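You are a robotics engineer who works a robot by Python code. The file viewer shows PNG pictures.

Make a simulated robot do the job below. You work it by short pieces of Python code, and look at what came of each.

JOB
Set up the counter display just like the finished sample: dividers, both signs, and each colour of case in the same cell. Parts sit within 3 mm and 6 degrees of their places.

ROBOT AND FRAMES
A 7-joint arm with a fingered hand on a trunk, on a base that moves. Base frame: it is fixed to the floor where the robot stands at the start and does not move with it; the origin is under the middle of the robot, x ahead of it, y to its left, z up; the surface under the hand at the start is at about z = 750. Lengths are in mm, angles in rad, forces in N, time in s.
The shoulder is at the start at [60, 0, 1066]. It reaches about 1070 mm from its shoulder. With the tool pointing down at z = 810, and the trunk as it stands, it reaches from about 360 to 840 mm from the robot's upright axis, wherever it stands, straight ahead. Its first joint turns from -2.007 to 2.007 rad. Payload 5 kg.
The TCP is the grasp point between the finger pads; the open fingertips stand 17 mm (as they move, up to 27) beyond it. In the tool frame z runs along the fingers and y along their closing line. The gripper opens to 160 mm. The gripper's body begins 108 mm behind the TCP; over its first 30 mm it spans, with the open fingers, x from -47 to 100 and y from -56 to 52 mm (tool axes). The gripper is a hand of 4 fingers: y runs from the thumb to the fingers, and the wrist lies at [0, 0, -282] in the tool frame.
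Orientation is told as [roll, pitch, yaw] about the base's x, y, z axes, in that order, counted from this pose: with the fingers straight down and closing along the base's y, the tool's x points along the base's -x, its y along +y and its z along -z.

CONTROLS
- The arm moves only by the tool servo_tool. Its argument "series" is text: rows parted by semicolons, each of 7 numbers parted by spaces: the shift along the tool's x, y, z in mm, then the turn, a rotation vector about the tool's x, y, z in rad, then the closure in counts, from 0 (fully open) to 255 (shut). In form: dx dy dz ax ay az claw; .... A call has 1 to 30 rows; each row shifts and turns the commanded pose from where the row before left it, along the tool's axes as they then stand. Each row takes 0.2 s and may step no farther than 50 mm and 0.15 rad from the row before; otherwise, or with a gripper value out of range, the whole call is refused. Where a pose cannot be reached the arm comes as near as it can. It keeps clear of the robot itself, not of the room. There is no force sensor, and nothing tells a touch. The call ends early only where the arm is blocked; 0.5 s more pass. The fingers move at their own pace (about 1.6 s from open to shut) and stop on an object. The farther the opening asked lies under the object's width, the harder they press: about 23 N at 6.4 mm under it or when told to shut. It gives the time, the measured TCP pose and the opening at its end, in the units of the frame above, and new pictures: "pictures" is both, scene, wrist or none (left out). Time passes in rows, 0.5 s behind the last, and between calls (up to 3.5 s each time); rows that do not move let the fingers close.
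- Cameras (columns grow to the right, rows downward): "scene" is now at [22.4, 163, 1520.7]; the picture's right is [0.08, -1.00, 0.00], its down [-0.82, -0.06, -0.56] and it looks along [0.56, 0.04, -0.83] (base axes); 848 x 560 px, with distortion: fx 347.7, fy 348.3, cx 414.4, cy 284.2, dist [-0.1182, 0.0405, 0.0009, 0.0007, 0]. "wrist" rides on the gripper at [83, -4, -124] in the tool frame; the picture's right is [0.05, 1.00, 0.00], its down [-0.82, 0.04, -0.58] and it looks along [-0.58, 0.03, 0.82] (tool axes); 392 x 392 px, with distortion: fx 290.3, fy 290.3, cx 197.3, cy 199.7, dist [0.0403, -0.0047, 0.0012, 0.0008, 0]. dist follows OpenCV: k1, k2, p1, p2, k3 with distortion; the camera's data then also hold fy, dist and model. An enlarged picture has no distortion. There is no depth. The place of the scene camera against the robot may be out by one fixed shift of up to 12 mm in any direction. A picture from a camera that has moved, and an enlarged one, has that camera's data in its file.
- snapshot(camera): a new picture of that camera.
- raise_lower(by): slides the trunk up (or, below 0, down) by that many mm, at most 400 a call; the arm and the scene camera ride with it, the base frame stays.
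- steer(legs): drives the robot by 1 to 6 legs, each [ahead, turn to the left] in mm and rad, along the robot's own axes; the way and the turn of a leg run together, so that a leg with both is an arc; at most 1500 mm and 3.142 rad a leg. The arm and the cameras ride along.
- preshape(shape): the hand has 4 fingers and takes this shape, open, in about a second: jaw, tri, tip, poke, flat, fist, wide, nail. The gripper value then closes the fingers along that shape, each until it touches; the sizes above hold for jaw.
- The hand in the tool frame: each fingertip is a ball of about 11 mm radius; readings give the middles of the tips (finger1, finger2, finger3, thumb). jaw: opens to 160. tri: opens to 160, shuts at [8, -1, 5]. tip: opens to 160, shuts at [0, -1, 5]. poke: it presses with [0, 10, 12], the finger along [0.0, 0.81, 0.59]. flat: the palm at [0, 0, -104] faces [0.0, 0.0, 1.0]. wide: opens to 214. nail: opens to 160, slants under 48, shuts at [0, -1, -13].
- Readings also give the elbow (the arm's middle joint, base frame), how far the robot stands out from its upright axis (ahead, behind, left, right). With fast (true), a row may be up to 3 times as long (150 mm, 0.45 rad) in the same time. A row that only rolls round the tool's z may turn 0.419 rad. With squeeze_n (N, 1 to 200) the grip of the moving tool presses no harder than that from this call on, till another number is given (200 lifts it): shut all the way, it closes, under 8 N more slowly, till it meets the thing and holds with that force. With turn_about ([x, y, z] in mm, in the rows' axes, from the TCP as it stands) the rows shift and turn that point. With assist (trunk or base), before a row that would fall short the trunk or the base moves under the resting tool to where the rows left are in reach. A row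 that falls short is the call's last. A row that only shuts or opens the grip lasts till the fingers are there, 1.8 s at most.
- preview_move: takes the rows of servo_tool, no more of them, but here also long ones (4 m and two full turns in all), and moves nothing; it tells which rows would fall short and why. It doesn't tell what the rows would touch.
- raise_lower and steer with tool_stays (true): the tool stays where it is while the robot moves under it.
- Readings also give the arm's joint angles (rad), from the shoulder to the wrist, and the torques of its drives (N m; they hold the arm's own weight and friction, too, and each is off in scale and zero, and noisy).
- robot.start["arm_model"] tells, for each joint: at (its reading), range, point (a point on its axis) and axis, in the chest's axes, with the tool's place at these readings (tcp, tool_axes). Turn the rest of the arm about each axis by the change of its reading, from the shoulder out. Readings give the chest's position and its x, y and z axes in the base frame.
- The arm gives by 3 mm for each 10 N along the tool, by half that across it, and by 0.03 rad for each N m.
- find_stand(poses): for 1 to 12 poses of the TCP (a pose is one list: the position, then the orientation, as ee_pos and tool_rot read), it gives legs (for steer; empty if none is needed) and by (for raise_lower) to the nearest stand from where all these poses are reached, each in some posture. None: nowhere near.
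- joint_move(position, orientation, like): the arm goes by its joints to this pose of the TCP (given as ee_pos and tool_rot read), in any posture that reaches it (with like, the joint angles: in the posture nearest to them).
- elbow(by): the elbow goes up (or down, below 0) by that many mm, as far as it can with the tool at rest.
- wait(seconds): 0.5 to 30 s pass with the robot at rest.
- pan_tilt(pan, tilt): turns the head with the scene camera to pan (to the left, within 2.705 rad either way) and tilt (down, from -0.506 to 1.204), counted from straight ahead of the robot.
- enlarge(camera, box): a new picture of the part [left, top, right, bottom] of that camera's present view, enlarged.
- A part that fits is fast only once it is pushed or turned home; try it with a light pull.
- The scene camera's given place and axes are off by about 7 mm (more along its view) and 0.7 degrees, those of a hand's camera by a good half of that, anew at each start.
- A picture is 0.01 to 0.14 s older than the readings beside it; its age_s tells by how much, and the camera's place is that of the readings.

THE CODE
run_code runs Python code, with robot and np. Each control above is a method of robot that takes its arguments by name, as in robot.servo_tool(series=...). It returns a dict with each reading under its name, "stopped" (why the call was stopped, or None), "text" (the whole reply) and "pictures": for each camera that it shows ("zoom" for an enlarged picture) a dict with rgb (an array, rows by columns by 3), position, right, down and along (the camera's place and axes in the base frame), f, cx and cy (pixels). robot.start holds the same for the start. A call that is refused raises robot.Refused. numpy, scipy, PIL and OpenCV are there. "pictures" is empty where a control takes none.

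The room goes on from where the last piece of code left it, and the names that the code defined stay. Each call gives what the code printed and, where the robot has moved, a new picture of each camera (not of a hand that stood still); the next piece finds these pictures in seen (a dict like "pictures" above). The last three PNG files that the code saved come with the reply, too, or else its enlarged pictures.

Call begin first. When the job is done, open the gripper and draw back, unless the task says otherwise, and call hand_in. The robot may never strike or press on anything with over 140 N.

Request:
begin()

```text
The code runs in /workdir/runs/start0.
t: 0.0
ee_pos: [497.3, 221.5, 1085.5]
tool_rot: [-0.001, -0.001, -0.001]
opening: 159.9
shape: jaw
fingertips: [[29.8, 90.0, 6.7], [0.6, 89.5, 7.0], [-29.8, 90.1, 6.8], [-0.2, -91.7, 3.9]]
joint angles: [-0.168, 0.175, 0.342, 1.696, -0.506, 1.524, -1.494]
joint torques: [0.75, -16.06, 0.23, -10.99, 0.16, 0.08, 0.23]
elbow: [159.9, 28.3, 1441.4]
trunk travel left (down, up): [-675.0, 315.0]
robot x, y, heading: [0.4, -1.9, -0.001]
stands out: [548.0, 302.0, 345.0, 345.0]
chest position: [0.9, 1.0, 1065.8]
chest axes: [[1.0, 0.0, 0.0], [0.0, 1.0, -0.0001], [0.0, 0.0001, 1.0]]
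head pan, tilt: [0.077, 0.974]
at 0 s; pictures: scene, wrist
```

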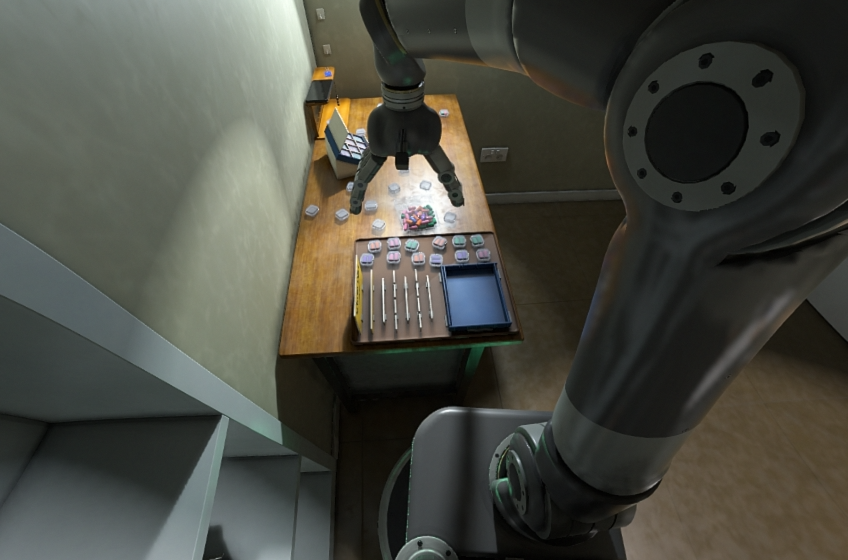

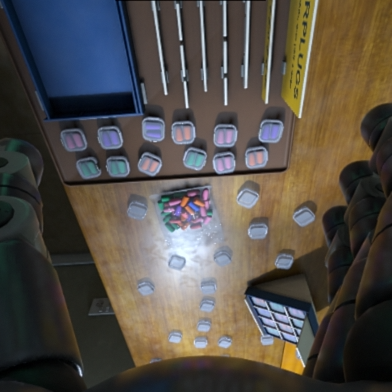

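```python
import numpy as np, cv2
from PIL import Image
print(robot.start.keys())
print(robot.start['arm_model'])
for k,v in robot.start['pictures'].items():
    print(k,{a:b for a,b in v.items() if a!='rgb'})
r=robot.enlarge(camera='scene',box=[340,220,530,350])
Image.fromarray(r['pictures']['zoom']['rgb']).save('a.png')
print({a:b for a,b in r['pictures']['zoom'].items() if a!='rgb'}, r['pictures']['zoom']['rgb'].shape)
r=robot.enlarge(camera='scene',box=[300,90,420,190])
Image.fromarray(r['pictures']['zoom']['rgb']).save('b.png')
r=robot.enlarge(camera='wrist',box=[230,260,330,360])
Image.fromarray(r['pictures']['zoom']['rgb']).save('c.png')
```

```text
dict_keys(['stopped', 'text', 't', 'ee_pos', 'tool_rot', 'opening', 'shape', 'fingertips', 'joint angles', 'joint torques', 'elbow', 'trunk travel left (down, up)', 'robot x, y, heading', 'stands out', 'chest position', 'chest axes', 'head pan, tilt', 'pictures', 'arm_model'])
{'at': [-0.1679, 0.17436, 0.34139, 1.69594, -0.50562, 1.52385, -1.49435], 'range': [[-1.95477, 1.95477], [-0.31416, 2.70526], [-2.56563, 2.56563], [0.03491, 2.56563], [-2.86234, 2.86234], [-2.86234, 2.86234], [-3.00197, 3.00197]], 'point': [[60.0, -0.1, -99.9], [60.0, -0.1, 0.1], [79.8, 3.2, 114.4], [160.1, 30.2, 374.6], [275.6, 93.9, 376.6], [497.7, 221.6, 300.4], [497.7, 221.7, 230.4]], 'axis': [[0.0, 0.0001, -1.0], [-0.1672, 0.9859, 0.0001], [0.171, 0.0289, 0.9848], [-0.4827, 0.8739, 0.0582], [0.8309, 0.4779, -0.285], [-0.0662, 0.8637, -0.4997], [0.0002, 0.0006, -1.0]], 'slides': [False, False, False, False, False, False, False], 'tcp': [497.7, 221.8, 18.7], 'tool_axes': [[-1.0, -0.0001, -0.0002], [-0.0001, 1.0, 0.0006], [0.0002, 0.0006, -1.0]]}
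scene {'position': array([  22.4,  163. , 1520.7]), 'right': array([ 7.590e-02, -9.971e-01,  1.000e-04]), 'down': array([-0.8249, -0.0628, -0.5617]), 'along': array([ 0.5601,  0.0425, -0.8273]), 'f': 347.7, 'cx': 414.4, 'cy': 284.2, 'fy': 348.3, 'dist': array([-0.1182,  0.0405,  0.0009,  0.0007,  0.    ]), 'model': 'radial', 'age_s': 0.024}
wrist {'position': array([ 414.1,  216.9, 1209.2]), 'right': array([-0.0499,  0.9988,  0.0013]), 'down': array([0.8157, 0.04  , 0.5771]), 'along': array([ 0.5764,  0.0299, -0.8167]), 'f': 290.3, 'cx': 197.3, 'cy': 199.7, 'fy': 290.3, 'dist': array([ 0.0403, -0.0047,  0.0012,  0.0008,  0.    ]), 'model': 'radial', 'age_s': 0.044}
{'position': array([  22.4,  163. , 1520.7]), 'right': array([ 7.590e-02, -9.971e-01,  1.000e-04]), 'down': array([-0.8249, -0.0628, -0.5617]), 'along': array([ 0.5601,  0.0425, -0.8273]), 'f': 1490.3, 'cx': 333.2, 'cy': 279.5, 'age_s': 0.024} (565, 848, 3)
at 0 s; pictures: a.png, b.png, c.png
```

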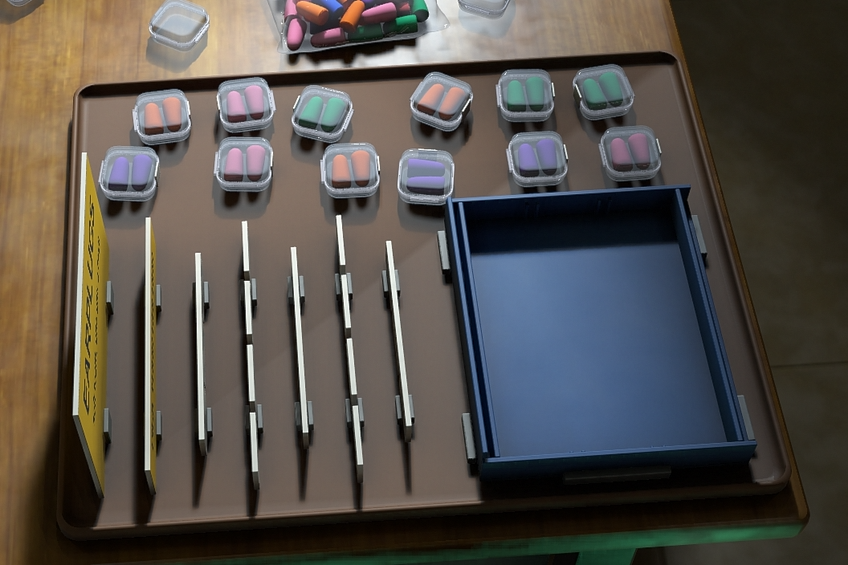

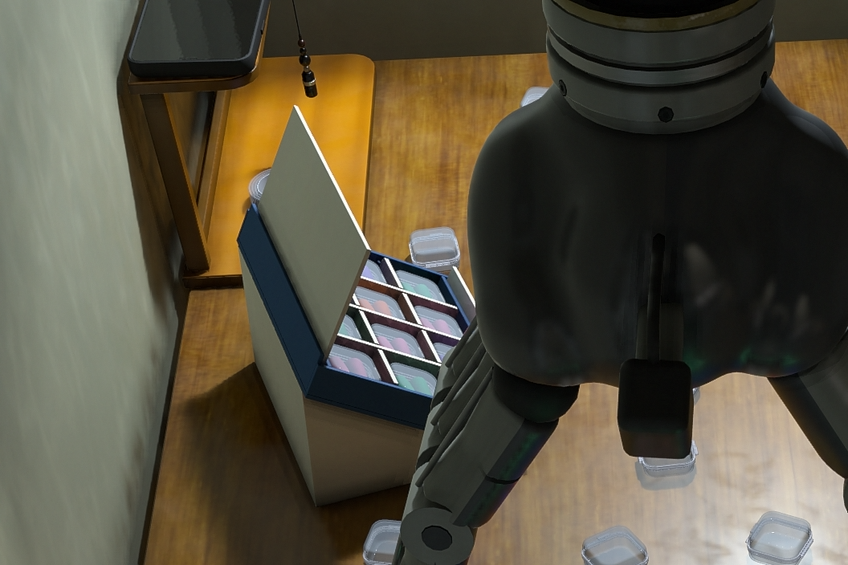

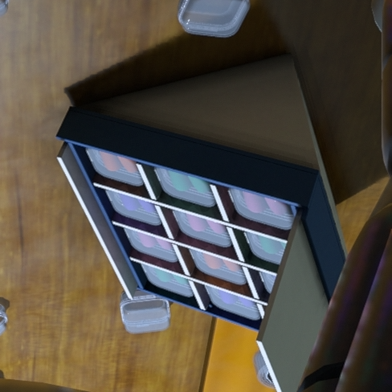

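```python
from scipy.spatial.transform import Rotation as Rot
import time, pickle
R0=np.diag([-1.,1,-1])
def rpy2R(rpy): return Rot.from_euler('xyz',rpy).as_matrix()@R0
def R2rpy(R): return Rot.from_matrix(R@R0).as_euler('xyz')
def ray(p,u,v):
    f=p['f']; fy=p.get('fy',f)
    if 'dist' in p and p['dist'] is not None:
        K=np.array([[f,0,p['cx']],[0,fy,p['cy']],[0,0,1.]])
        x,y=cv2.undistortPointsIter(np.array([[[u,v]]],float),K,np.array(p['dist'],float),None,None,(3,50,1e-9))[0,0]
    else: x,y=(u-p['cx'])/f,(v-p['cy'])/fy
    d=np.array(p['along'])+x*np.array(p['right'])+y*np.array(p['down'])
    return np.array(p['position'],float),d/np.linalg.norm(d)
def onz(p,u,v,z):
    o,d=ray(p,u,v); return o+d*(z-o[2])/d[2]
def proj(p,X):
    X=np.atleast_2d(np.array(X,float))-p['position']
    c=np.stack([X@p['right'],X@p['down'],X@p['along']],1)
    f=p['f']; fy=p.get('fy',f)
    K=np.array([[f,0,p['cx']],[0,fy,p['cy']],[0,0,1.]])
    d=np.array(p['dist'],float) if 'dist' in p else np.zeros(5)
    return cv2.projectPoints(c,np.zeros(3),np.zeros(3),K,d)[0][:,0]
def tri(obs):
    A=np.zeros((3,3));b=np.zeros(3);rs=[]
    for p,u,v in obs:
        o,d=ray(p,u,v);M=np.eye(3)-np.outer(d,d);A+=M;b+=M@o;rs.append((o,M))
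    X=np.linalg.solve(A,b)
    return X,[round(float(np.linalg.norm(M@(X-o))),2) for o,M in rs]
np.set_printoptions(precision=2,suppress=True,linewidth=160)
S=robot.start['pictures']['scene'];W=robot.start['pictures']['wrist']
for n,(u,v) in dict(tableNL=(279,356),tableNR=(522,341),tableFR=(456,95),trayNL=(352,344),trayFR=(492,232),boxNL=(448,331),boxNR=(510,325),sample=(337,178),case=(367,259)).items():
    print(n,onz(S,u,v,750))
print(tri([(S,367,259),(W,270,131)]))
print(tri([(S,484,254),(W,73,139)]))
print(tri([(S,312,210),(W,305,214)]))
print(robot.start['text'])
```

```text
tableNL [312.56 510.7  750.  ]
tableNR [397.37 -72.02 750.  ]
tableFR [1583.51   94.22  750.  ]
trayNL [359.03 339.68 750.  ]
trayFR [751.13 -15.96 750.  ]
boxNL [411.88 109.59 750.  ]
boxNR [439.5  -45.47 750.  ]
sample [965.5  502.95 750.  ]
case [619.74 342.74 750.  ]
(array([566.24, 326.91, 819.16]), [0.3, 0.3])
(array([606.21,  32.55, 806.34]), [11.71, 11.71])
(array([767.84, 492.84, 764.65]), [44.86, 44.86])
t: 0.0
ee_pos: [497.3, 221.5, 1085.5]
tool_rot: [-0.001, -0.001, -0.001]
opening: 159.9
shape: jaw
fingertips: [[29.8, 90.0, 6.7], [0.6, 89.5, 7.0], [-29.8, 90.1, 6.8], [-0.2, -91.7, 3.9]]
joint angles: [-0.168, 0.175, 0.342, 1.696, -0.506, 1.524, -1.494]
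joint torques: [0.75, -16.06, 0.23, -10.99, 0.16, 0.08, 0.23]
elbow: [159.9, 28.3, 1441.4]
trunk travel left (down, up): [-675.0, 315.0]
robot x, y, heading: [0.4, -1.9, -0.001]
stands out: [548.0, 302.0, 345.0, 345.0]
chest position: [0.9, 1.0, 1065.8]
chest axes: [[1.0, 0.0, 0.0], [0.0, 1.0, -0.0001], [0.0, 0.0001, 1.0]]
head pan, tilt: [0.077, 0.974]
at 0 s; pictures: none, as the robot has not moved
```

```python
class St: pass
st=St(); st.r=robot.start; st.p=np.array(robot.start['ee_pos'],float); st.R=rpy2R(robot.start['tool_rot']); st.g=0
def meas(): return np.array(st.r['ee_pos'],float),rpy2R(st.r['tool_rot'])
def sync():
    st.p,st.R=meas()
def mkrows(p0,Ra,p1,Rb,g0,g1,step=40,astep=0.13,n=None):
    rv=Rot.from_matrix(Ra.T@Rb).as_rotvec()
    if n is None: n=int(max(1,np.ceil(np.linalg.norm(p1-p0)/step),np.ceil(np.linalg.norm(rv)/astep)))
    rows=[];R=Ra.copy();dR=Rot.from_rotvec(rv/n).as_matrix()
    for i in range(n):
        d=R.T@((p1-p0)/n); rows.append(list(d)+list(rv/n)+[g0+(g1-g0)*(i+1)/n]); R=R@dR
    return rows
def fmt(rows): return '; '.join(' '.join('%.3f'%v for v in r[:3])+' '+' '.join('%.5f'%v for v in r[3:6])+' %d'%round(r[6]) for r in rows)
def send(rows,pictures='none',**kw):
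    for i in range(0,len(rows),30):
        last=i+30>=len(rows)
        k=dict(kw)
        if last and pictures!='none': k['pictures']=pictures
        r=robot.servo_tool(series=fmt(rows[i:i+30]),**k); st.r=r
        if r['stopped']:
            print('STOPPED',r['stopped'],r['text']); sync(); raise RuntimeError('stopped')
    return r
def rep(tag=''):
    p,R=meas()
    print(tag,'t',st.r['t'],'pos',p,'rpy',st.r['tool_rot'],'open',st.r['opening'],'err',p-st.p,'aerr',(Rot.from_matrix(R@st.R.T).as_rotvec()*1000).round(0))
def go(p=None,R=None,g=None,step=40,astep=0.13,n=None,pictures='none',quiet=False,hold=0,**kw):
    p=st.p.copy() if p is None else np.array(p,float); R=st.R if R is None else (rpy2R(R) if np.ndim(R)==1 else R)
    g=st.g if g is None else g
    rows=mkrows(st.p,st.R,p,R,g,g,step,astep,n)+[[0]*6+[g]]*hold
    st.g=g
    r=send(rows,pictures,**kw); st.p=p; st.R=R
    if not quiet: rep()
    return r
def prev(p,R):
    R=rpy2R(R) if np.ndim(R)==1 else R
    rows=mkrows(st.p,st.R,np.array(p,float),R,st.g,st.g,60,0.2)
    return robot.preview_move(series=fmt(rows))['text']
P={}
def zoom(cam,box,name):
    r=robot.enlarge(camera=cam,box=[int(b) for b in box]); p=r['pictures']['zoom']; P[name]=p
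    Image.fromarray(p['rgb']).save(name+'.png'); return p
def snap(cam,name=None):
    r=robot.snapshot(camera=cam); p=r['pictures'][cam]
    if name: P[name]=p
    return p
print(prev([450,150,1000],[0,0.6,0]))
print(prev([450,150,1000],[0,-0.6,0]))
print(rpy2R([0,0.6,0])@np.array([-0.58,0.03,0.82]))
```

```text
every row is in reach
fingertips at the last pose, as now bent (base frame): [[422.0, 240.0, 1010.0], [446.0, 240.0, 993.0], [471.0, 240.0, 976.0], [448.0, 58.0, 996.0]]
every row is in reach
fingertips at the last pose, as now bent (base frame): [[430.0, 241.0, 976.0], [454.0, 241.0, 993.0], [479.0, 241.0, 1010.0], [453.0, 59.0, 996.0]]
[ 0.02  0.03 -1.  ]
at 0 s; pictures: scene, wrist
```

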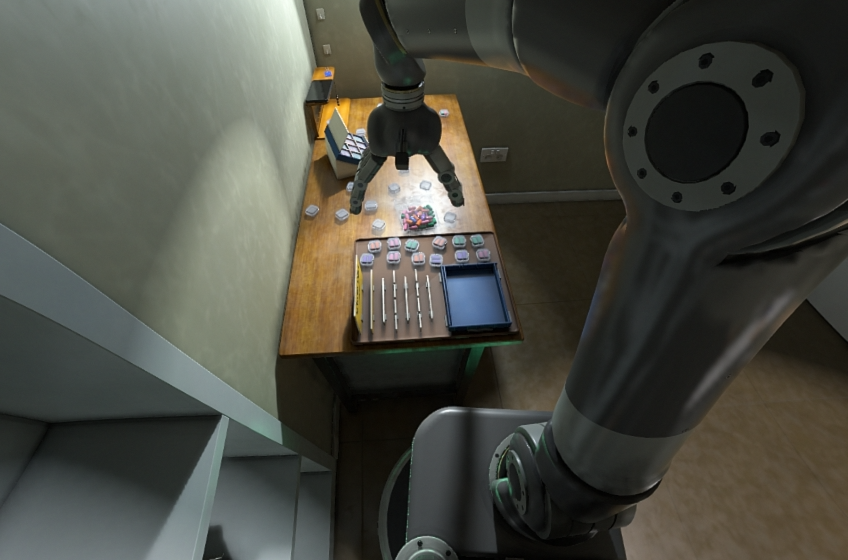

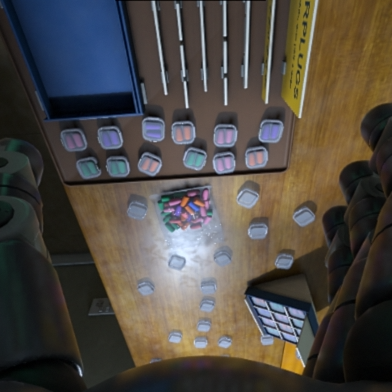

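```python
r=go([490,170,960],[0,0.6,0],pictures='both')
P['top0']=r['pictures']['wrist']
print(r['text'])
```

```text
t 1.5 pos [489.9 167.3 959.3] rpy [0.003, 0.601, 0.006] open 159.9 err [-0.1 -2.7 -0.7] aerr [2. 1. 4.]
t: 1.5
ee_pos: [489.9, 167.3, 959.3]
tool_rot: [0.003, 0.601, 0.006]
opening: 159.9
shape: jaw
fingertips: [[29.8, 89.3, 6.6], [0.1, 90.0, 6.2], [-30.2, 89.5, 5.8], [-0.2, -91.7, 3.9]]
joint angles: [-0.072, 0.634, 0.295, 1.494, -0.611, 1.96, -1.861]
joint torques: [0.76, -24.01, 2.4, -8.24, 0.53, 0.91, 0.23]
elbow: [315.7, 32.3, 1355.1]
joints allow a turn about the tool's z of: [6.283, -1.396]
trunk travel left (down, up): [-675.0, 315.0]
robot x, y, heading: [0.4, -1.9, -0.001]
stands out: [714.0, 302.0, 345.0, 345.0]
chest position: [0.6, 1.1, 1065.9]
chest axes: [[1.0, 0.0, 0.0003], [0.0, 1.0, -0.0002], [-0.0003, 0.0002, 1.0]]
head pan, tilt: [0.077, 0.974]
at 2 s; pictures: scene, wrist
```

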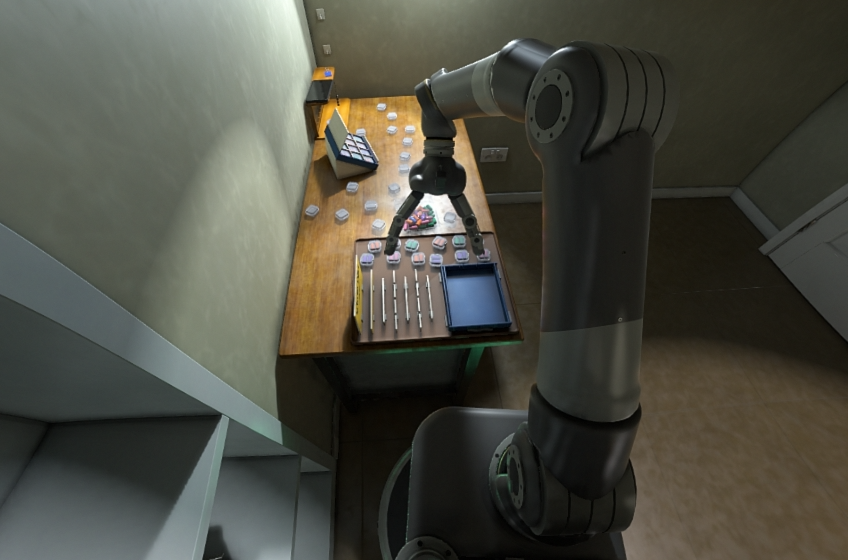

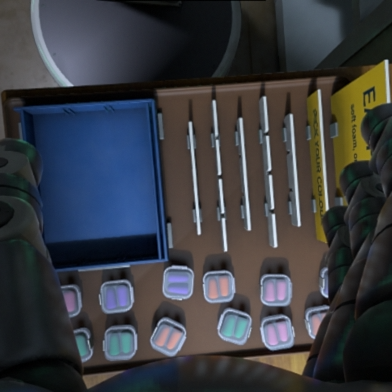

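```python
def mosaic(cam,name,box=None,k=4,save=True):
    base=robot.snapshot(camera=cam)['pictures'][cam]
    H,Wd=base['rgb'].shape[:2]
    if box is None: box=[0,0,Wd,H]
    tw,th=Wd/k,H/k
    nx=int(np.ceil((box[2]-box[0])/(tw*0.92)));ny=int(np.ceil((box[3]-box[1])/(th*0.92)))
    f=base['f']*k
    cx=(base['cx']-box[0])*k;cy=(base['cy']-box[1])*k
    ow,oh=int((box[2]-box[0])*k),int((box[3]-box[1])*k)
    out=np.zeros((oh,ow,3),np.float32);wt=np.zeros((oh,ow),np.float32)
    xs=np.linspace(box[0],box[2]-tw,nx) if nx>1 else [(box[0]+box[2]-tw)/2]
    ys=np.linspace(box[1],box[3]-th,ny) if ny>1 else [(box[1]+box[3]-th)/2]
    for y in ys:
        for x in xs:
            x=min(max(x,0),Wd-tw);y=min(max(y,0),H-th)
            z=robot.enlarge(camera=cam,box=[int(round(x)),int(round(y)),int(round(x+tw)),int(round(y+th))])['pictures']['zoom']
            Kz=np.array([[z['f'],0,z['cx']],[0,z['f'],z['cy']],[0,0,1]]);Ko=np.array([[f,0,cx],[0,f,cy],[0,0,1]])
            Rz=np.array([z['right'],z['down'],z['along']]);Ro=np.array([base['right'],base['down'],base['along']])
            Hm=Ko@Ro@np.linalg.inv(Rz)@np.linalg.inv(Kz)
            h,w=z['rgb'].shape[:2]
            m=np.minimum.outer(np.minimum(np.arange(h),np.arange(h)[::-1]),np.minimum(np.arange(w),np.arange(w)[::-1])).astype(np.float32).clip(0,12)
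            mw=cv2.warpPerspective(m,Hm,(ow,oh))
            out+=cv2.warpPerspective(z['rgb'].astype(np.float32),Hm,(ow,oh),flags=cv2.INTER_CUBIC,borderMode=cv2.BORDER_REPLICATE)*mw[...,None];wt+=mw
    rgb=(out/np.maximum(wt,1e-3)[...,None]).clip(0,255).astype(np.uint8)
    p=dict(rgb=rgb,position=base['position'],right=base['right'],down=base['down'],along=base['along'],f=f,cx=cx,cy=cy,ee=meas(),cam=cam)
    P[name]=p
    if save: Image.fromarray(rgb).save(name+'.png')
    return p
t0=time.time()
mosaic('wrist','top1',[0,50,392,380],k=4)
print(time.time()-t0)
```

```text
22.947001695632935
at 2 s; pictures: top1.png
```

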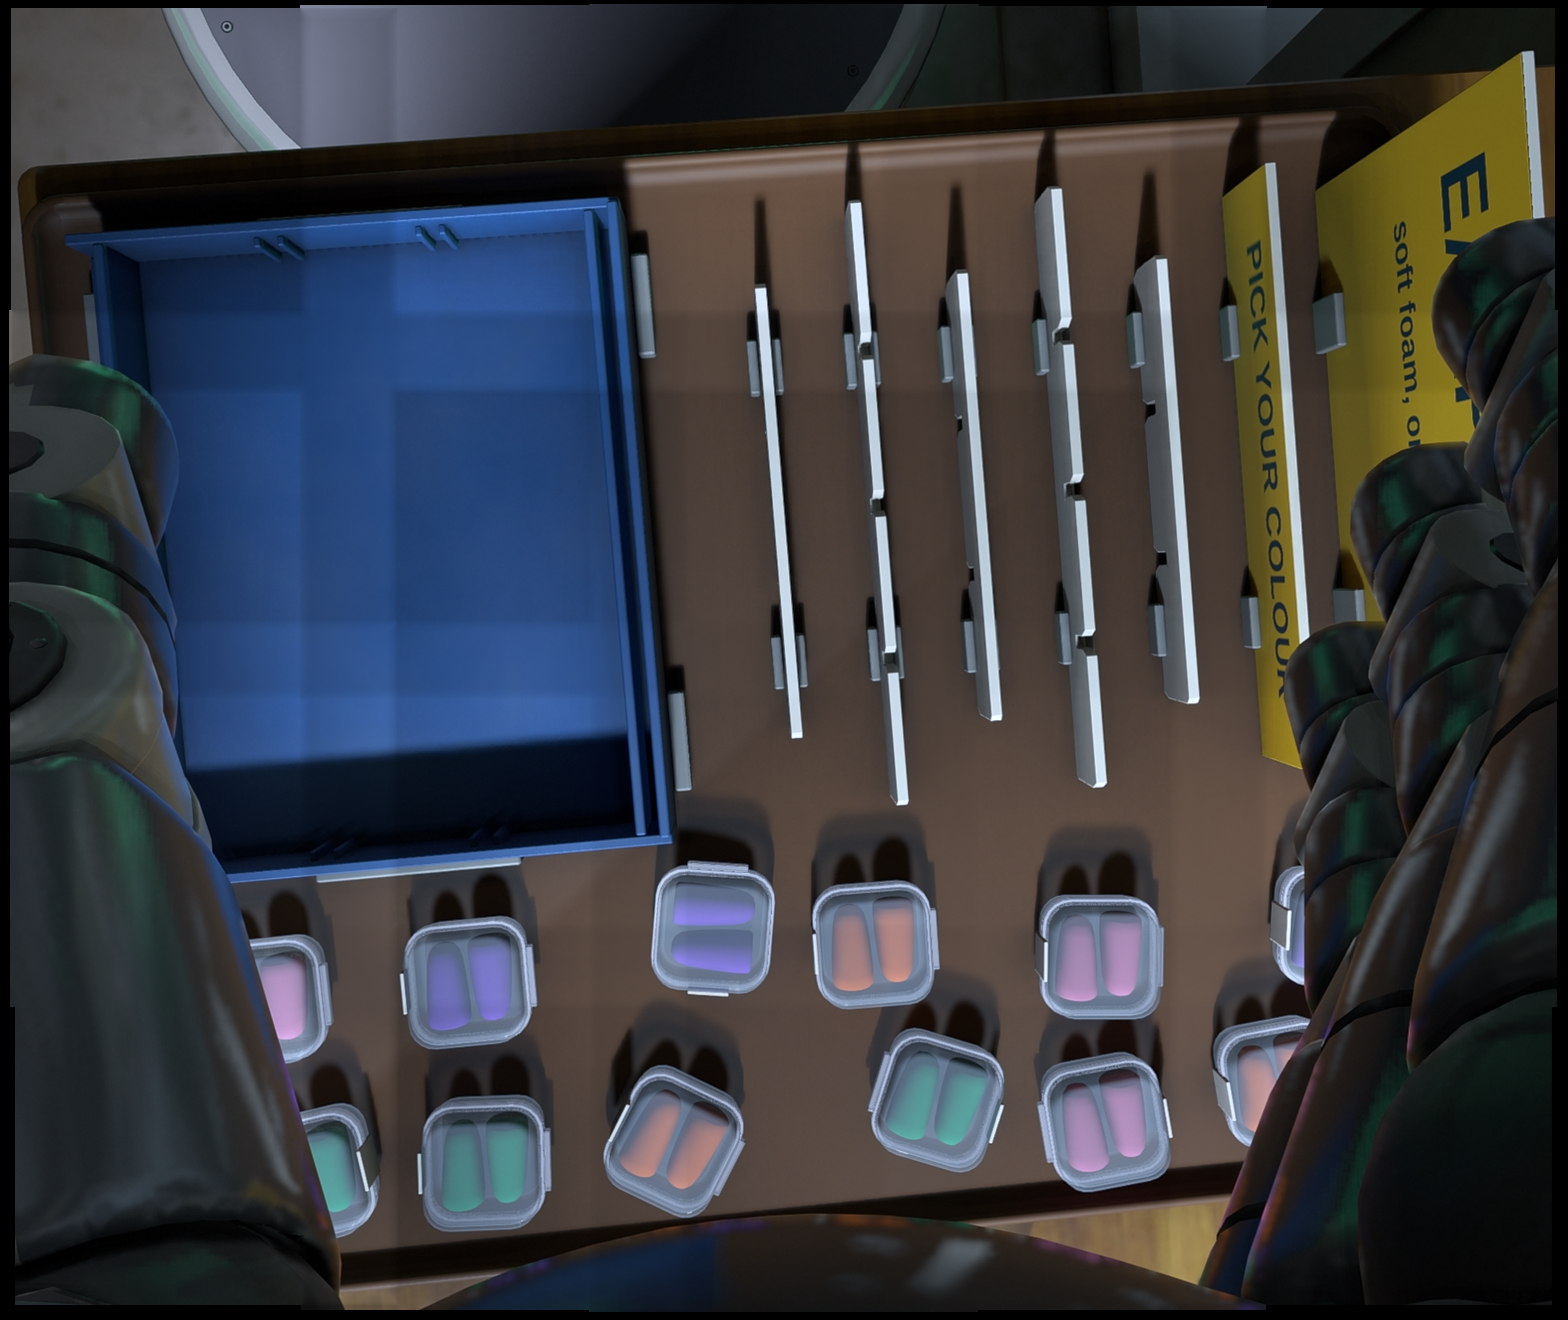

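```python
def camtool(p,ee):
    pe,Re=ee
    return Re.T@(np.array(p['position'])-pe), Re.T@np.array([p['right'],p['down'],p['along']]).T
c1=camtool(W,(np.array(robot.start['ee_pos']),rpy2R(robot.start['tool_rot'])));c2=camtool(P['top1'],P['top1']['ee'])
print(c1[0],c2[0]);print(c1[1].round(4).tolist(),c2[1].round(4).tolist())
CT=(c1[0]+c2[0])/2; CR=Rot.from_matrix([c1[1],c2[1]]).mean().as_matrix()
def lookat(cpos,target,down):
    a=np.array(target,float)-cpos;a/=np.linalg.norm(a);d=np.array(down,float);d-=a*(a@d);d/=np.linalg.norm(d);r=np.cross(d,a)
    R=np.array([r,d,a]).T@CR.T
    return np.array(cpos,float)-R@CT,R
for cp in ([850,150,1150],[900,180,1150],[950,200,1150]):
    p,R=lookat(np.array(cp,float),[1060,450,830],[0,0,1]);print(p,R2rpy(R),prev(p,R))
```

```text
[  83.07   -4.81 -123.78] [  82.38   -5.44 -123.83]
[[0.0509, -0.8162, -0.5756], [0.9987, 0.0402, 0.0313], [-0.0023, -0.5763, 0.8172]] [[0.0502, -0.8158, -0.5762], [0.9988, 0.0411, 0.0287], [0.0003, -0.5769, 0.8168]]
[ 912.27  240.36 1049.23] [ 0.01 -0.24  0.91] would fall short: row 5, 6, 7, 8 (row 5: the arm is stretched; short by 7.0 mm and 0.017 rad; no clear posture reaches the last pose from here; it does with the base 200.0 mm ahead and 0.0 to the left; with assist the robot looks for a place from which the rows are in reach)
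fingertips at the last pose, as now bent (base frame): [[824.0, 274.0, 1036.0], [842.0, 297.0, 1043.0], [860.0, 320.0, 1050.0], [986.0, 186.0, 1043.0]]
[ 951.13  267.88 1041.09] [ 0.01 -0.16  0.98] would fall short: row 4, 5, 6, 7, 8 (row 4: the arm is stretched; short by 8.0 mm and 0.017 rad; no clear posture reaches the last pose from here; it does with the base 200.0 mm ahead and 0.0 to the left and the trunk moved by 150.0; with assist the robot looks for a place from which the rows are in reach)
fingertips at the last pose, as now bent (base frame): [[861.0, 294.0, 1030.0], [877.0, 319.0, 1035.0], [893.0, 344.0, 1039.0], [1029.0, 218.0, 1035.0]]
[ 987.08  286.27 1034.33] [ 0.   -0.09  1.11] would fall short: row 4, 5, 6, 7, 8, 9 (row 4: the arm is stretched; short by 18.0 mm and 0.035 rad; no clear posture reaches the last pose from here; it does with the base 300.0 mm ahead and 0.0 to the left; with assist the robot looks for a place from which the rows are in reach)
fingertips at the last pose, as now bent (base frame): [[894.0, 301.0, 1025.0], [907.0, 328.0, 1028.0], [921.0, 354.0, 1031.0], [1070.0, 246.0, 1029.0]]
at 2 s; pictures: scene, wrist
```

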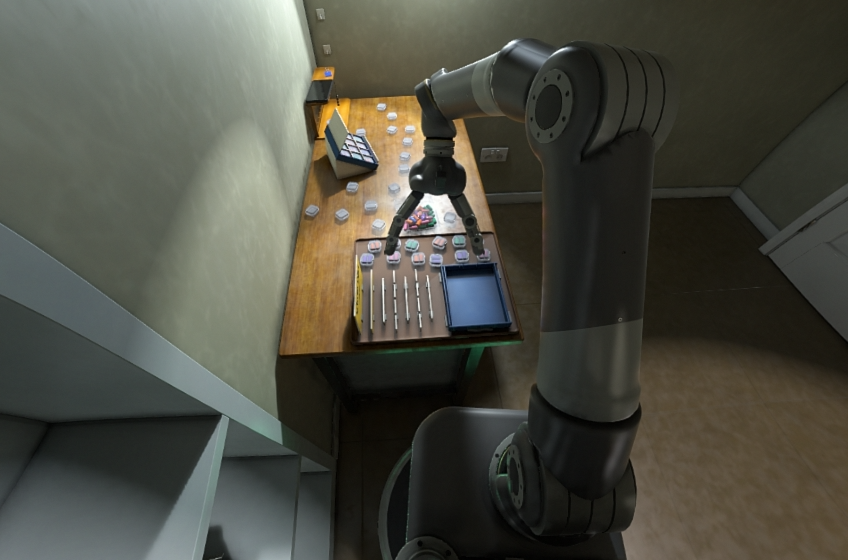

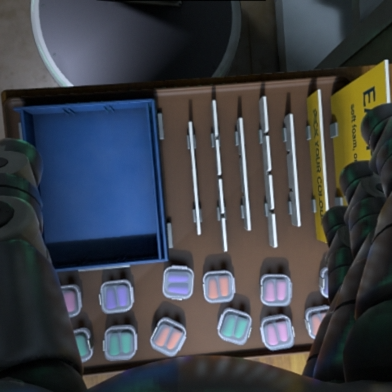

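```python
for cp in ([800,150,1150],[900,150,1150],[950,200,1120]):
  for dn in ([0,0,1],[1,-1,1],[1,-1,0]):
    p,R=lookat(np.array(cp,float),[1060,450,830],dn)
    wr=p+R@np.array([0,0,-282.])
    print(cp,dn,p,R2rpy(R),'wrist',wr,np.linalg.norm(wr-[60,0,1066]).round(),prev(p,R)[:90].replace('\n',' '))
for cp in ([800,150,1150],[900,150,1150],[950,200,1120]):
  for dn in ([-1,1,1],[-1,1,0],[0,0,-1]):
    p,R=lookat(np.array(cp,float),[1060,450,830],dn)
    wr=p+R@np.array([0,0,-282.])
    print(cp,dn,p,R2rpy(R),'wrist',wr,np.linalg.norm(wr-[60,0,1066]).round(),prev(p,R)[:90].replace('\n',' '))
```

```text
[800, 150, 1150] [0, 0, 1] [ 873.82  236.42 1053.67] [ 0.01 -0.28  0.8 ] wrist [ 822.96  178.17 1324.86] 825.0 would fall short: row 6, 7 (row 6: the arm is stretched; short by 32.0 mm and 0.087 rad; t
[800, 150, 1150] [1, -1, 1] [ 872.81  239.57 1055.8 ] [0.77 0.11 0.  ] wrist [ 895.15   44.12 1257.85] 858.0 would fall short: row 5, 6, 7 (row 5: the arm is stretched; short by 20.0 mm and 0.035 rad
[800, 150, 1150] [1, -1, 0] [ 873.6   240.47 1057.29] [ 0.99  0.44 -0.26] wrist [ 876.01   -4.8  1196.43] 826.0 would fall short: row 6, 7 (row 6: the arm is stretched; short by 49.0 mm and 0.14 rad; no
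[900, 150, 1150] [0, 0, 1] [ 949.14  243.86 1045.25] [ 0.01 -0.2   1.03] wrist [ 922.38  194.29 1321.56] 920.0 would fall short: row 5, 6, 7, 8 (row 5: the arm is stretched; short by 56.0 mm and 0.157 
[900, 150, 1150] [1, -1, 1] [ 947.61  247.23 1047.64] [0.78 0.25 0.13] wrist [1021.35   57.51 1242.82] 979.0 would fall short: row 4, 5, 6, 7, 8 (row 4: joint 6 at its end (1 is at the shoulder); sho
[900, 150, 1150] [1, -1, 0] [ 948.51  248.25 1049.05] [ 0.96  0.58 -0.16] wrist [ 999.44    5.36 1182.98] 947.0 would fall short: row 4, 5, 6, 7, 8 (row 4: joint 6 at its end (1 is at the shoulder); sho
[950, 200, 1120] [0, 0, 1] [ 989.31  291.35 1009.06] [ 0.01 -0.14  1.11] wrist [ 973.1   255.22 1288.27] 974.0 would fall short: row 4, 5, 6, 7, 8, 9 (row 4: the arm is stretched; short by 11.0 mm and 
[950, 200, 1120] [1, -1, 1] [ 987.67  294.94 1011.54] [0.76 0.33 0.14] wrist [1079.89  111.84 1205.17] 1035.0 would fall short: row 4, 5, 6, 7, 8, 9 (row 4: joint 6 at its end (1 is at the shoulder); 
[950, 200, 1120] [1, -1, 0] [ 988.61  295.99 1012.8 ] [ 0.91  0.65 -0.16] wrist [1055.37   59.03 1150.34] 1001.0 would fall short: row 4, 5, 6, 7, 8, 9 (row 4: joint 6 at its end (1 is at the shoulder); 
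[800, 150, 1150] [-1, 1, 1] [ 876.96  234.61 1054.52] [-0.73  0.    1.6 ] wrist [ 687.99  230.   1263.8 ] 697.0 every row is in reach fingertips at the last pose, as now bent (base frame): [[815.0, 204.
[800, 150, 1150] [-1, 1, 0] [ 878.29  234.79 1055.77] [-0.98  0.3   1.87] wrist [ 640.92  208.95 1205.81] 633.0 every row is in reach fingertips at the last pose, as now bent (base frame): [[851.0, 173.
[800, 150, 1150] [0, 0, -1] [ 878.07  238.84 1059.39] [-0.67  1.49 -2.96] wrist [ 693.97   25.98 1077.38] 635.0 every row is in reach fingertips at the last pose, as now bent (base frame): [[953.0, 185.
[900, 150, 1150] [-1, 1, 1] [ 952.29  242.82 1045.85] [-0.63  0.01  1.75] wrist [ 789.54  214.87 1274.44] 789.0 would fall short: row 11 (row 11: joint 7 at its end (1 is at the shoulder); short by 42.0
[900, 150, 1150] [-1, 1, 0] [ 953.57  243.15 1046.8 ] [-0.84  0.24  2.03] wrist [ 744.73  189.96 1228.68] 729.0 every row is in reach fingertips at the last pose, as now bent (base frame): [[925.0, 178.
[900, 150, 1150] [0, 0, -1] [ 952.94  247.54 1050.6 ] [-0.34  1.42 -2.41] wrist [ 821.8     1.03 1090.09] 762.0 every row is in reach fingertips at the last pose, as now bent (base frame): [[1039.0, 214
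[950, 200, 1120] [-1, 1, 1] [ 992.42  290.57 1009.57] [-0.57  0.04  1.81] wrist [ 842.39  264.81 1246.95] 846.0 would fall short: row 7, 8, 9, 10, 11 (row 7: the arm is stretched; short by 10.0 mm and 0
[950, 200, 1120] [-1, 1, 0] [ 993.64  290.95 1010.36] [-0.76  0.24  2.07] wrist [ 799.64  238.73 1208.26] 790.0 would fall short: row 12, 13 (row 12: joint 7 at its end (1 is at the shoulder); short by 
[950, 200, 1120] [0, 0, -1] [ 992.94  295.59 1014.1 ] [-0.24  1.36 -2.23] wrist [ 881.92   42.54 1070.33] 823.0 would fall short: row 6, 7, 8, 9, 10, 11 (row 6: the arm is stretched; short by 33.0 mm an
at 2 s; pictures: scene, wrist
```

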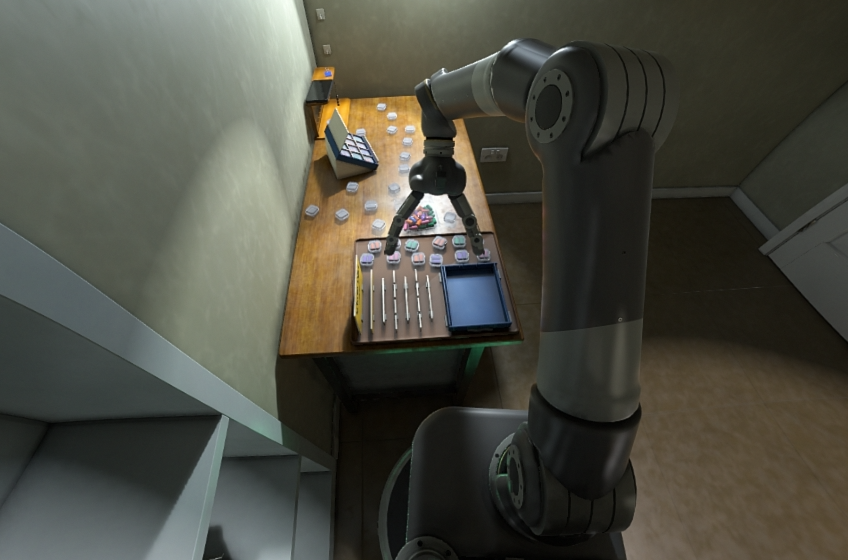

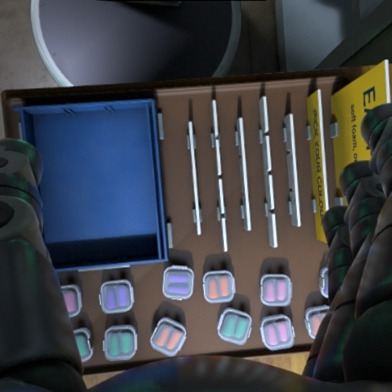

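```python
go([520,170,1060])
p,R=lookat(np.array([890,150,1150.]),[1060,450,830],[-1,1,0])
print(prev(p,R))
r=go(p,R,pictures='both');print(r['joint angles'])
```

```text
t 2.6 pos [ 524.3  170.4 1058.5] rpy [0.005, 0.595, 0.006] open 159.9 err [ 4.3  0.4 -1.5] aerr [ 4. -5.  3.]
every row is in reach
fingertips at the last pose, as now bent (base frame): [[918.0, 178.0, 984.0], [905.0, 204.0, 977.0], [893.0, 230.0, 969.0], [997.0, 285.0, 1112.0]]
 t 6.9 pos [ 944.1  244.3 1046.2] rpy [-0.861, 0.244, 2.014] open 159.9 err [-2.24  1.9  -1.4 ] aerr [ 4. -0.  2.]
[0.068, 0.932, 0.735, 1.03, -1.229, 0.649, -3.004]
at 7 s; pictures: scene, wrist
```

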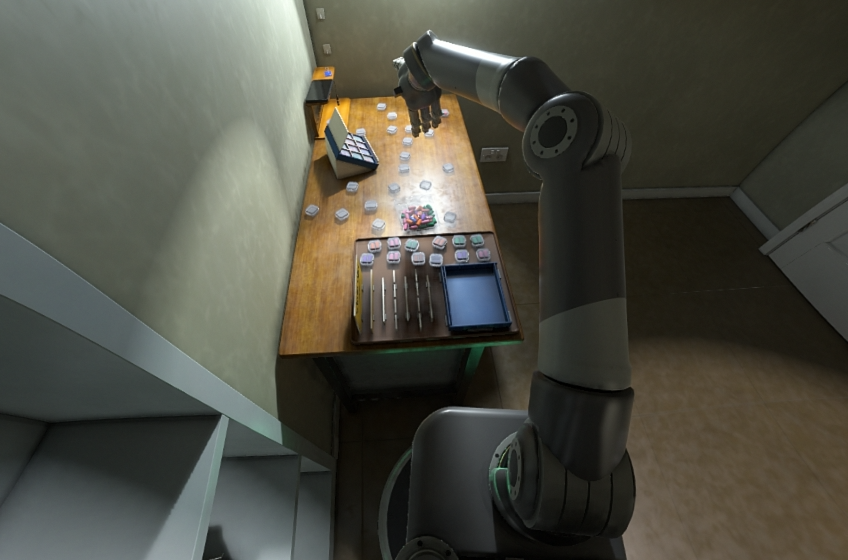

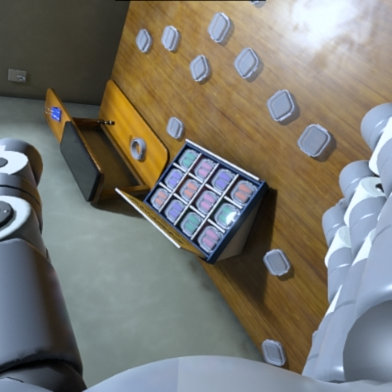

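```python
p=mosaic('wrist','samp1',[105,125,285,280],k=6,save=False)
Image.fromarray(p['rgb']).rotate(-150,expand=True,resample=Image.BICUBIC).save('samp1.png')
```

```text
at 7 s; pictures: samp1.png
```

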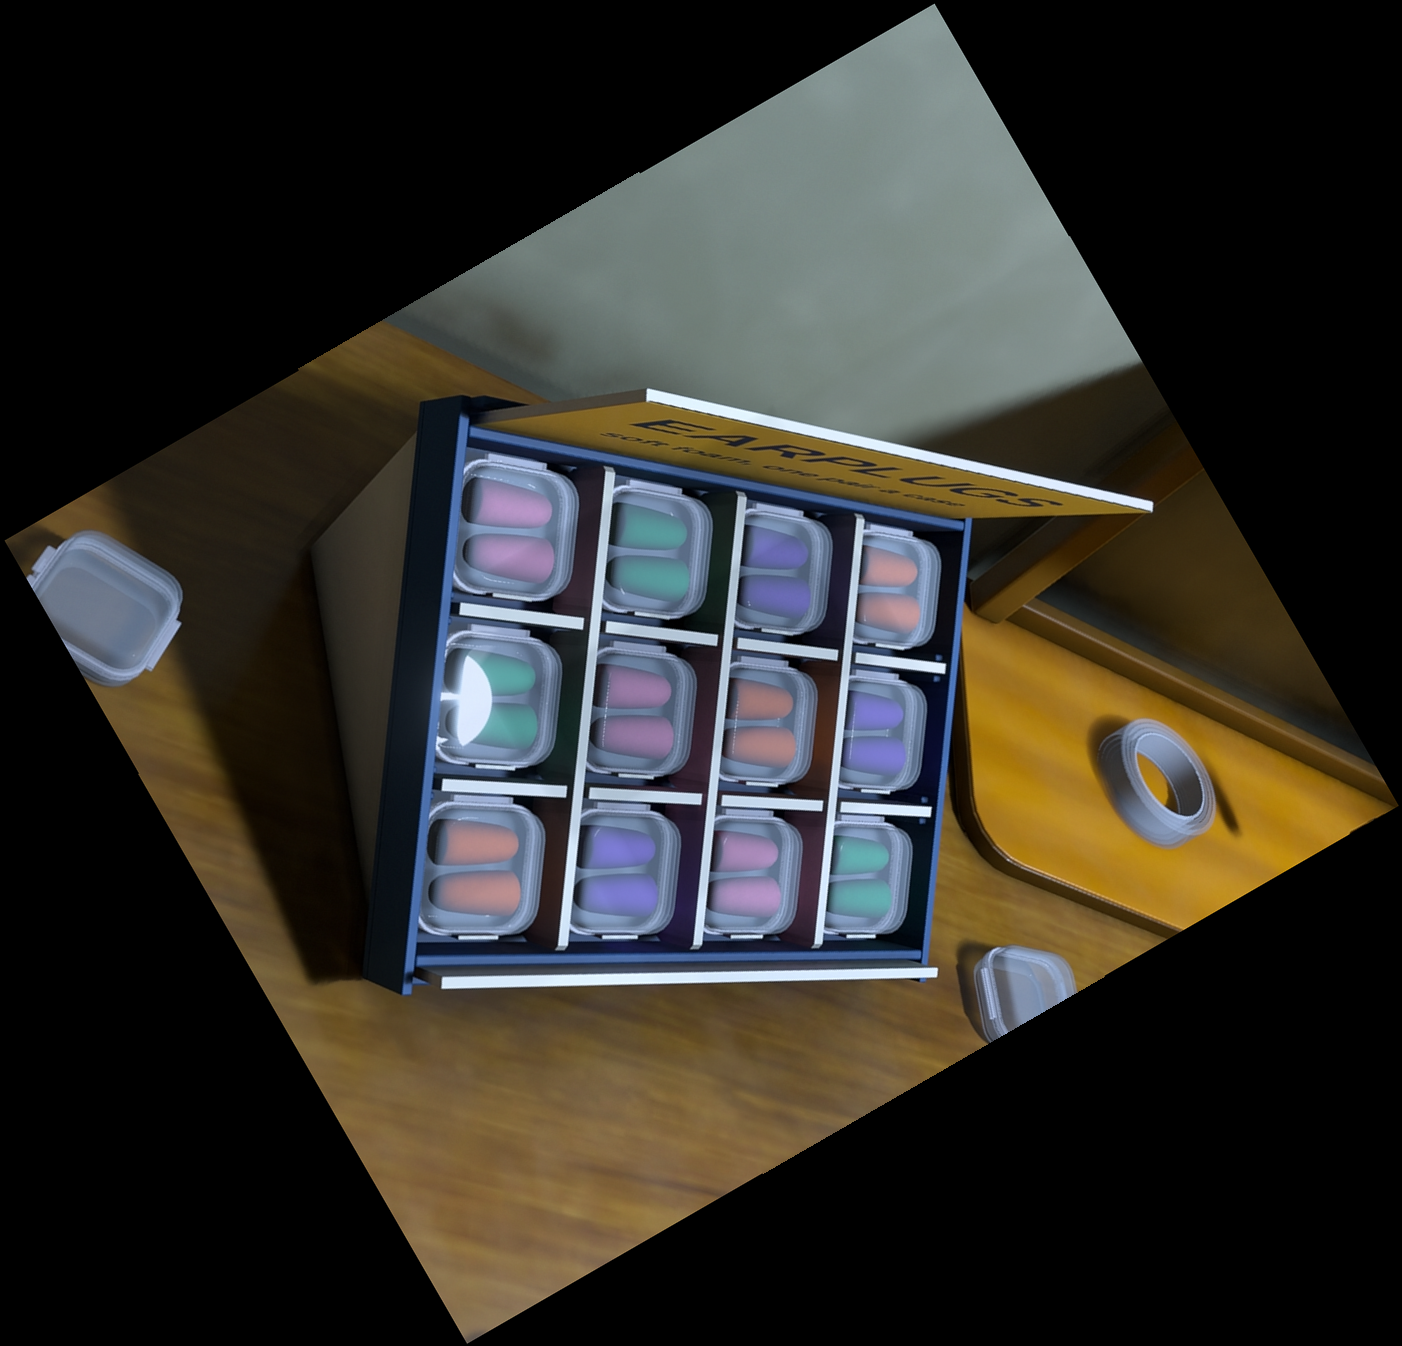

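```python
p,R=lookat(np.array([880,60,980.]),[1060,450,830],[-1,1,0.0])
print(p,R2rpy(R),prev(p,R))
p2,R2=lookat(np.array([880,60,1000.]),[1060,450,830],[-1,0.6,-0.5])
print(p2,R2rpy(R2),prev(p2,R2))
```

```text
[941.98 185.81 929.72] [-1.23  0.05  2.07] every row is in reach
fingertips at the last pose, as now bent (base frame): [[937.0, 145.0, 843.0], [923.0, 171.0, 842.0], [909.0, 197.0, 840.0], [971.0, 207.0, 1014.0]]
[941.5  184.34 945.64] [-1.44  0.44  2.19] every row is in reach
fingertips at the last pose, as now bent (base frame): [[975.0, 129.0, 876.0], [959.0, 151.0, 863.0], [943.0, 173.0, 850.0], [933.0, 226.0, 1027.0]]
at 7 s; pictures: scene, wrist
```

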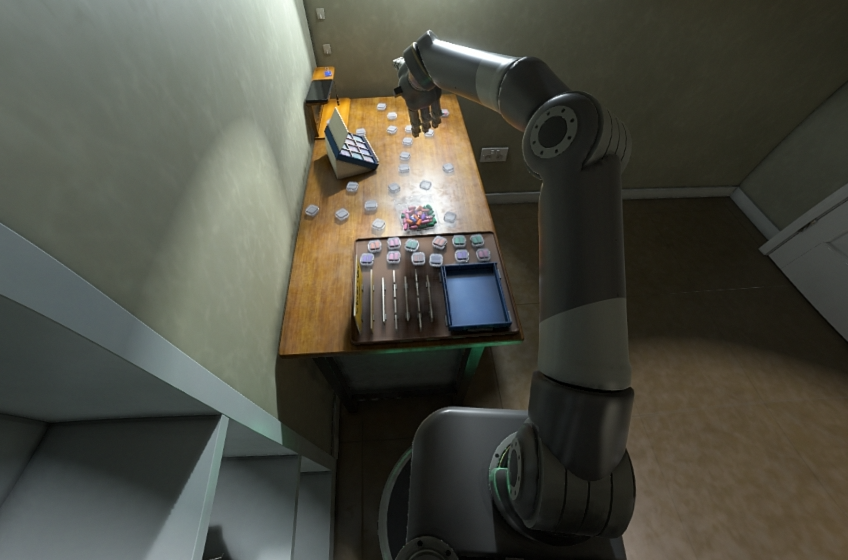

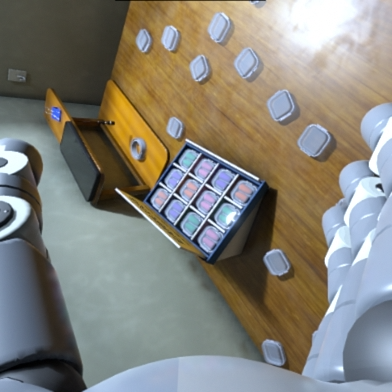

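```python
r=go(p,R,pictures='both');print(r['joint angles'],r['elbow'])
p=mosaic('wrist','samp2',[115,115,275,275],k=6,save=False)
Image.fromarray(p['rgb']).rotate(-110,expand=True,resample=Image.BICUBIC).save('samp2.png')
```

```text
t 9.1 pos [942.4 189.1 929.6] rpy [-1.228, 0.05, 2.074] open 159.9 err [ 0.42  3.29 -0.12] aerr [-1.  1. -0.]
[-0.106, 0.942, -0.009, 1.379, -0.635, -0.607, -2.449] [396.2, 37.6, 1259.9]
at 9 s; pictures: scene, wrist, samp2.png
```

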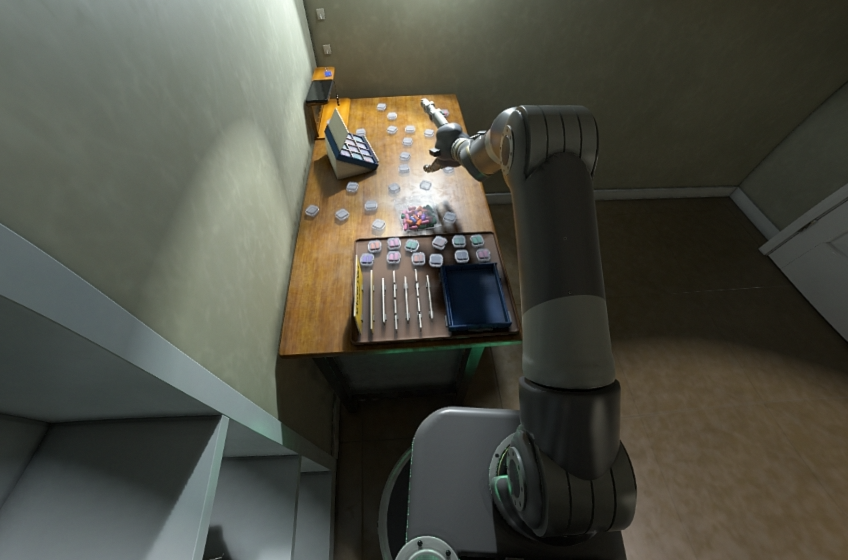

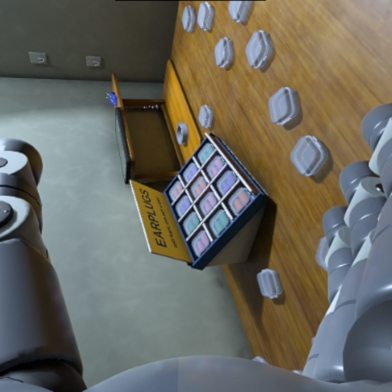

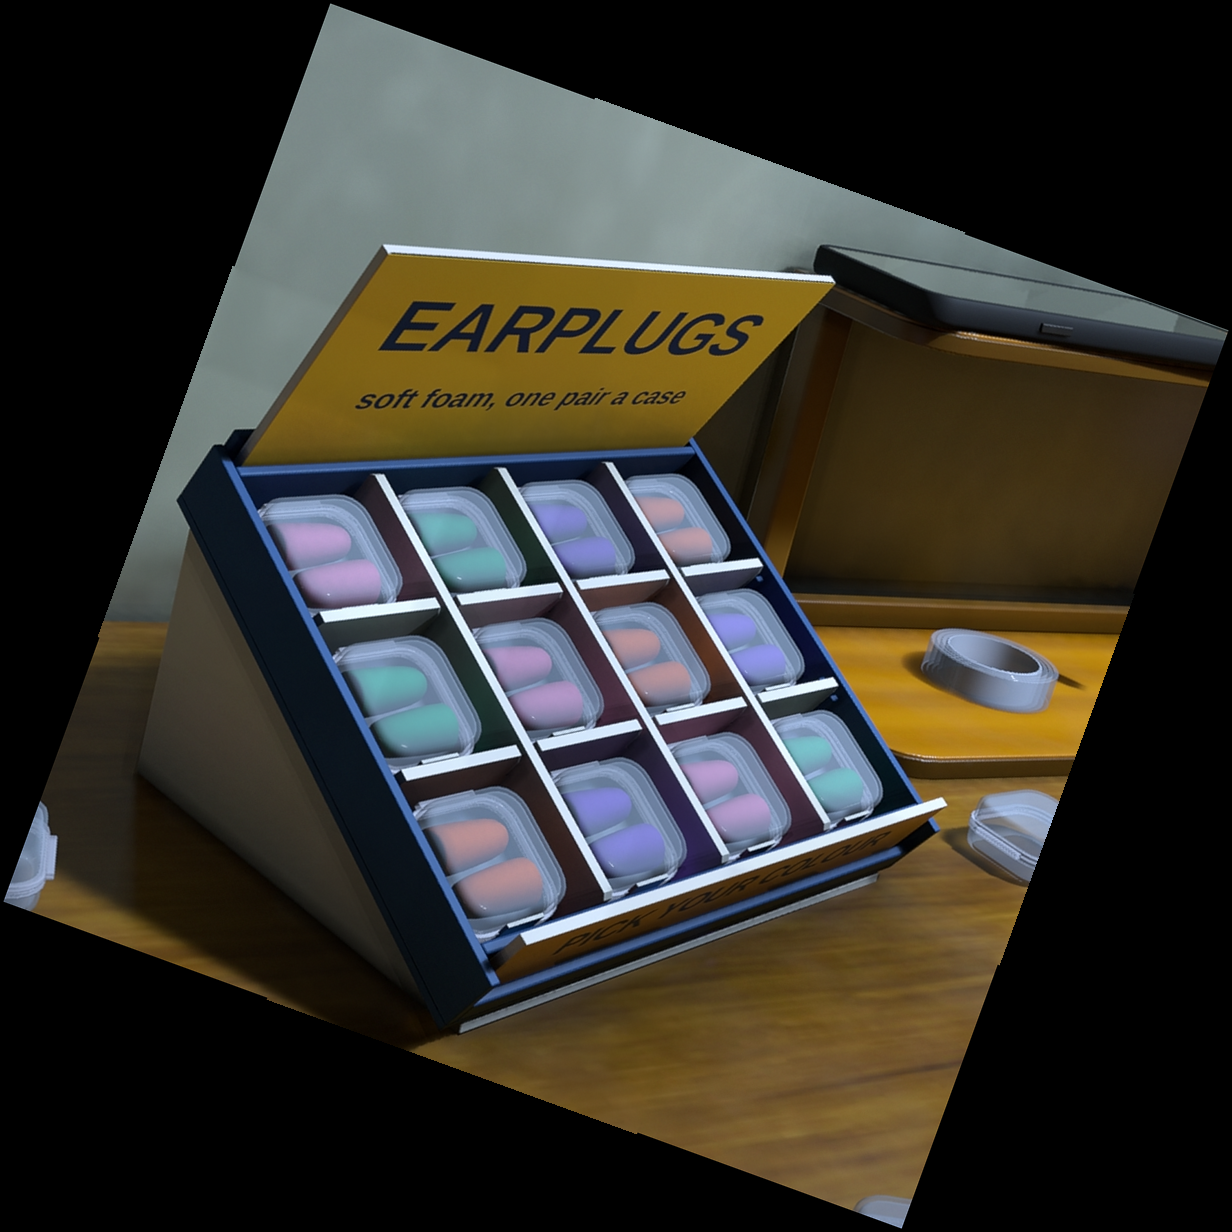

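```python
go(st.p+[-50,-20,120])
print(prev([520,100,1000],[0,0.6,0]))
r=go([520,100,1000],[0,0.6,0]);print(r['joint angles'],r['elbow'])
for i in range(3):
    st.r=robot.wait(seconds=1.0);rep();print(st.r['joint angles'],st.r['chest position'],st.r['robot x, y, heading'])
    w=snap('wrist');print(w['position'],w['along'].round(4).tolist(), w['position']-(st.p+st.R@CT))
```

```text
t 10.4 pos [ 893.6  166.1 1048.4] rpy [-1.226, 0.051, 2.073] open 159.9 err [ 1.62  0.29 -1.32] aerr [-3.  3. -1.]
every row is in reach
fingertips at the last pose, as now bent (base frame): [[492.0, 191.0, 1011.0], [517.0, 191.0, 994.0], [542.0, 191.0, 977.0], [518.0, 8.0, 995.0]]
 t 15.2 pos [522.7 102.8 999.6] rpy [0.008, 0.595, 0.005] open 159.9 err [ 2.7  2.8 -0.4] aerr [ 7. -5.  0.]
[-0.358, 0.63, -0.298, 1.389, -0.545, 2.173, -2.3] [305.1, 82.0, 1357.3]
 t 16.2 pos [523.  103.  999.3] rpy [0.007, 0.597, 0.004] open 159.9 err [ 3.   3.  -0.7] aerr [ 6. -3.  0.]
[-0.358, 0.63, -0.298, 1.389, -0.545, 2.173, -2.3] [0.2, 0.9, 1065.2] [0.4, -1.9, -0.001]
[ 522.7   97.  1148.7] [0.0186, 0.0353, -0.9992] [ 1.07  2.12 -0.19]
 t 17.2 pos [523.  103.  999.3] rpy [0.007, 0.597, 0.004] open 159.9 err [ 3.   3.  -0.7] aerr [ 6. -3.  0.]
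[-0.358, 0.63, -0.298, 1.389, -0.545, 2.173, -2.3] [0.2, 0.9, 1065.2] [0.4, -1.9, -0.001]
[ 522.7   97.  1148.7] [0.0186, 0.0353, -0.9992] [ 1.07  2.12 -0.19]
 t 18.2 pos [523.  103.  999.3] rpy [0.007, 0.597, 0.004] open 159.9 err [ 3.   3.  -0.7] aerr [ 6. -3.  0.]
[-0.358, 0.63, -0.298, 1.389, -0.545, 2.173, -2.3] [0.2, 0.9, 1065.2] [0.4, -1.9, -0.001]
[ 522.7   97.  1148.7] [0.0186, 0.0354, -0.9992] [ 1.07  2.12 -0.19]
at 18 s; pictures: scene, wrist
```

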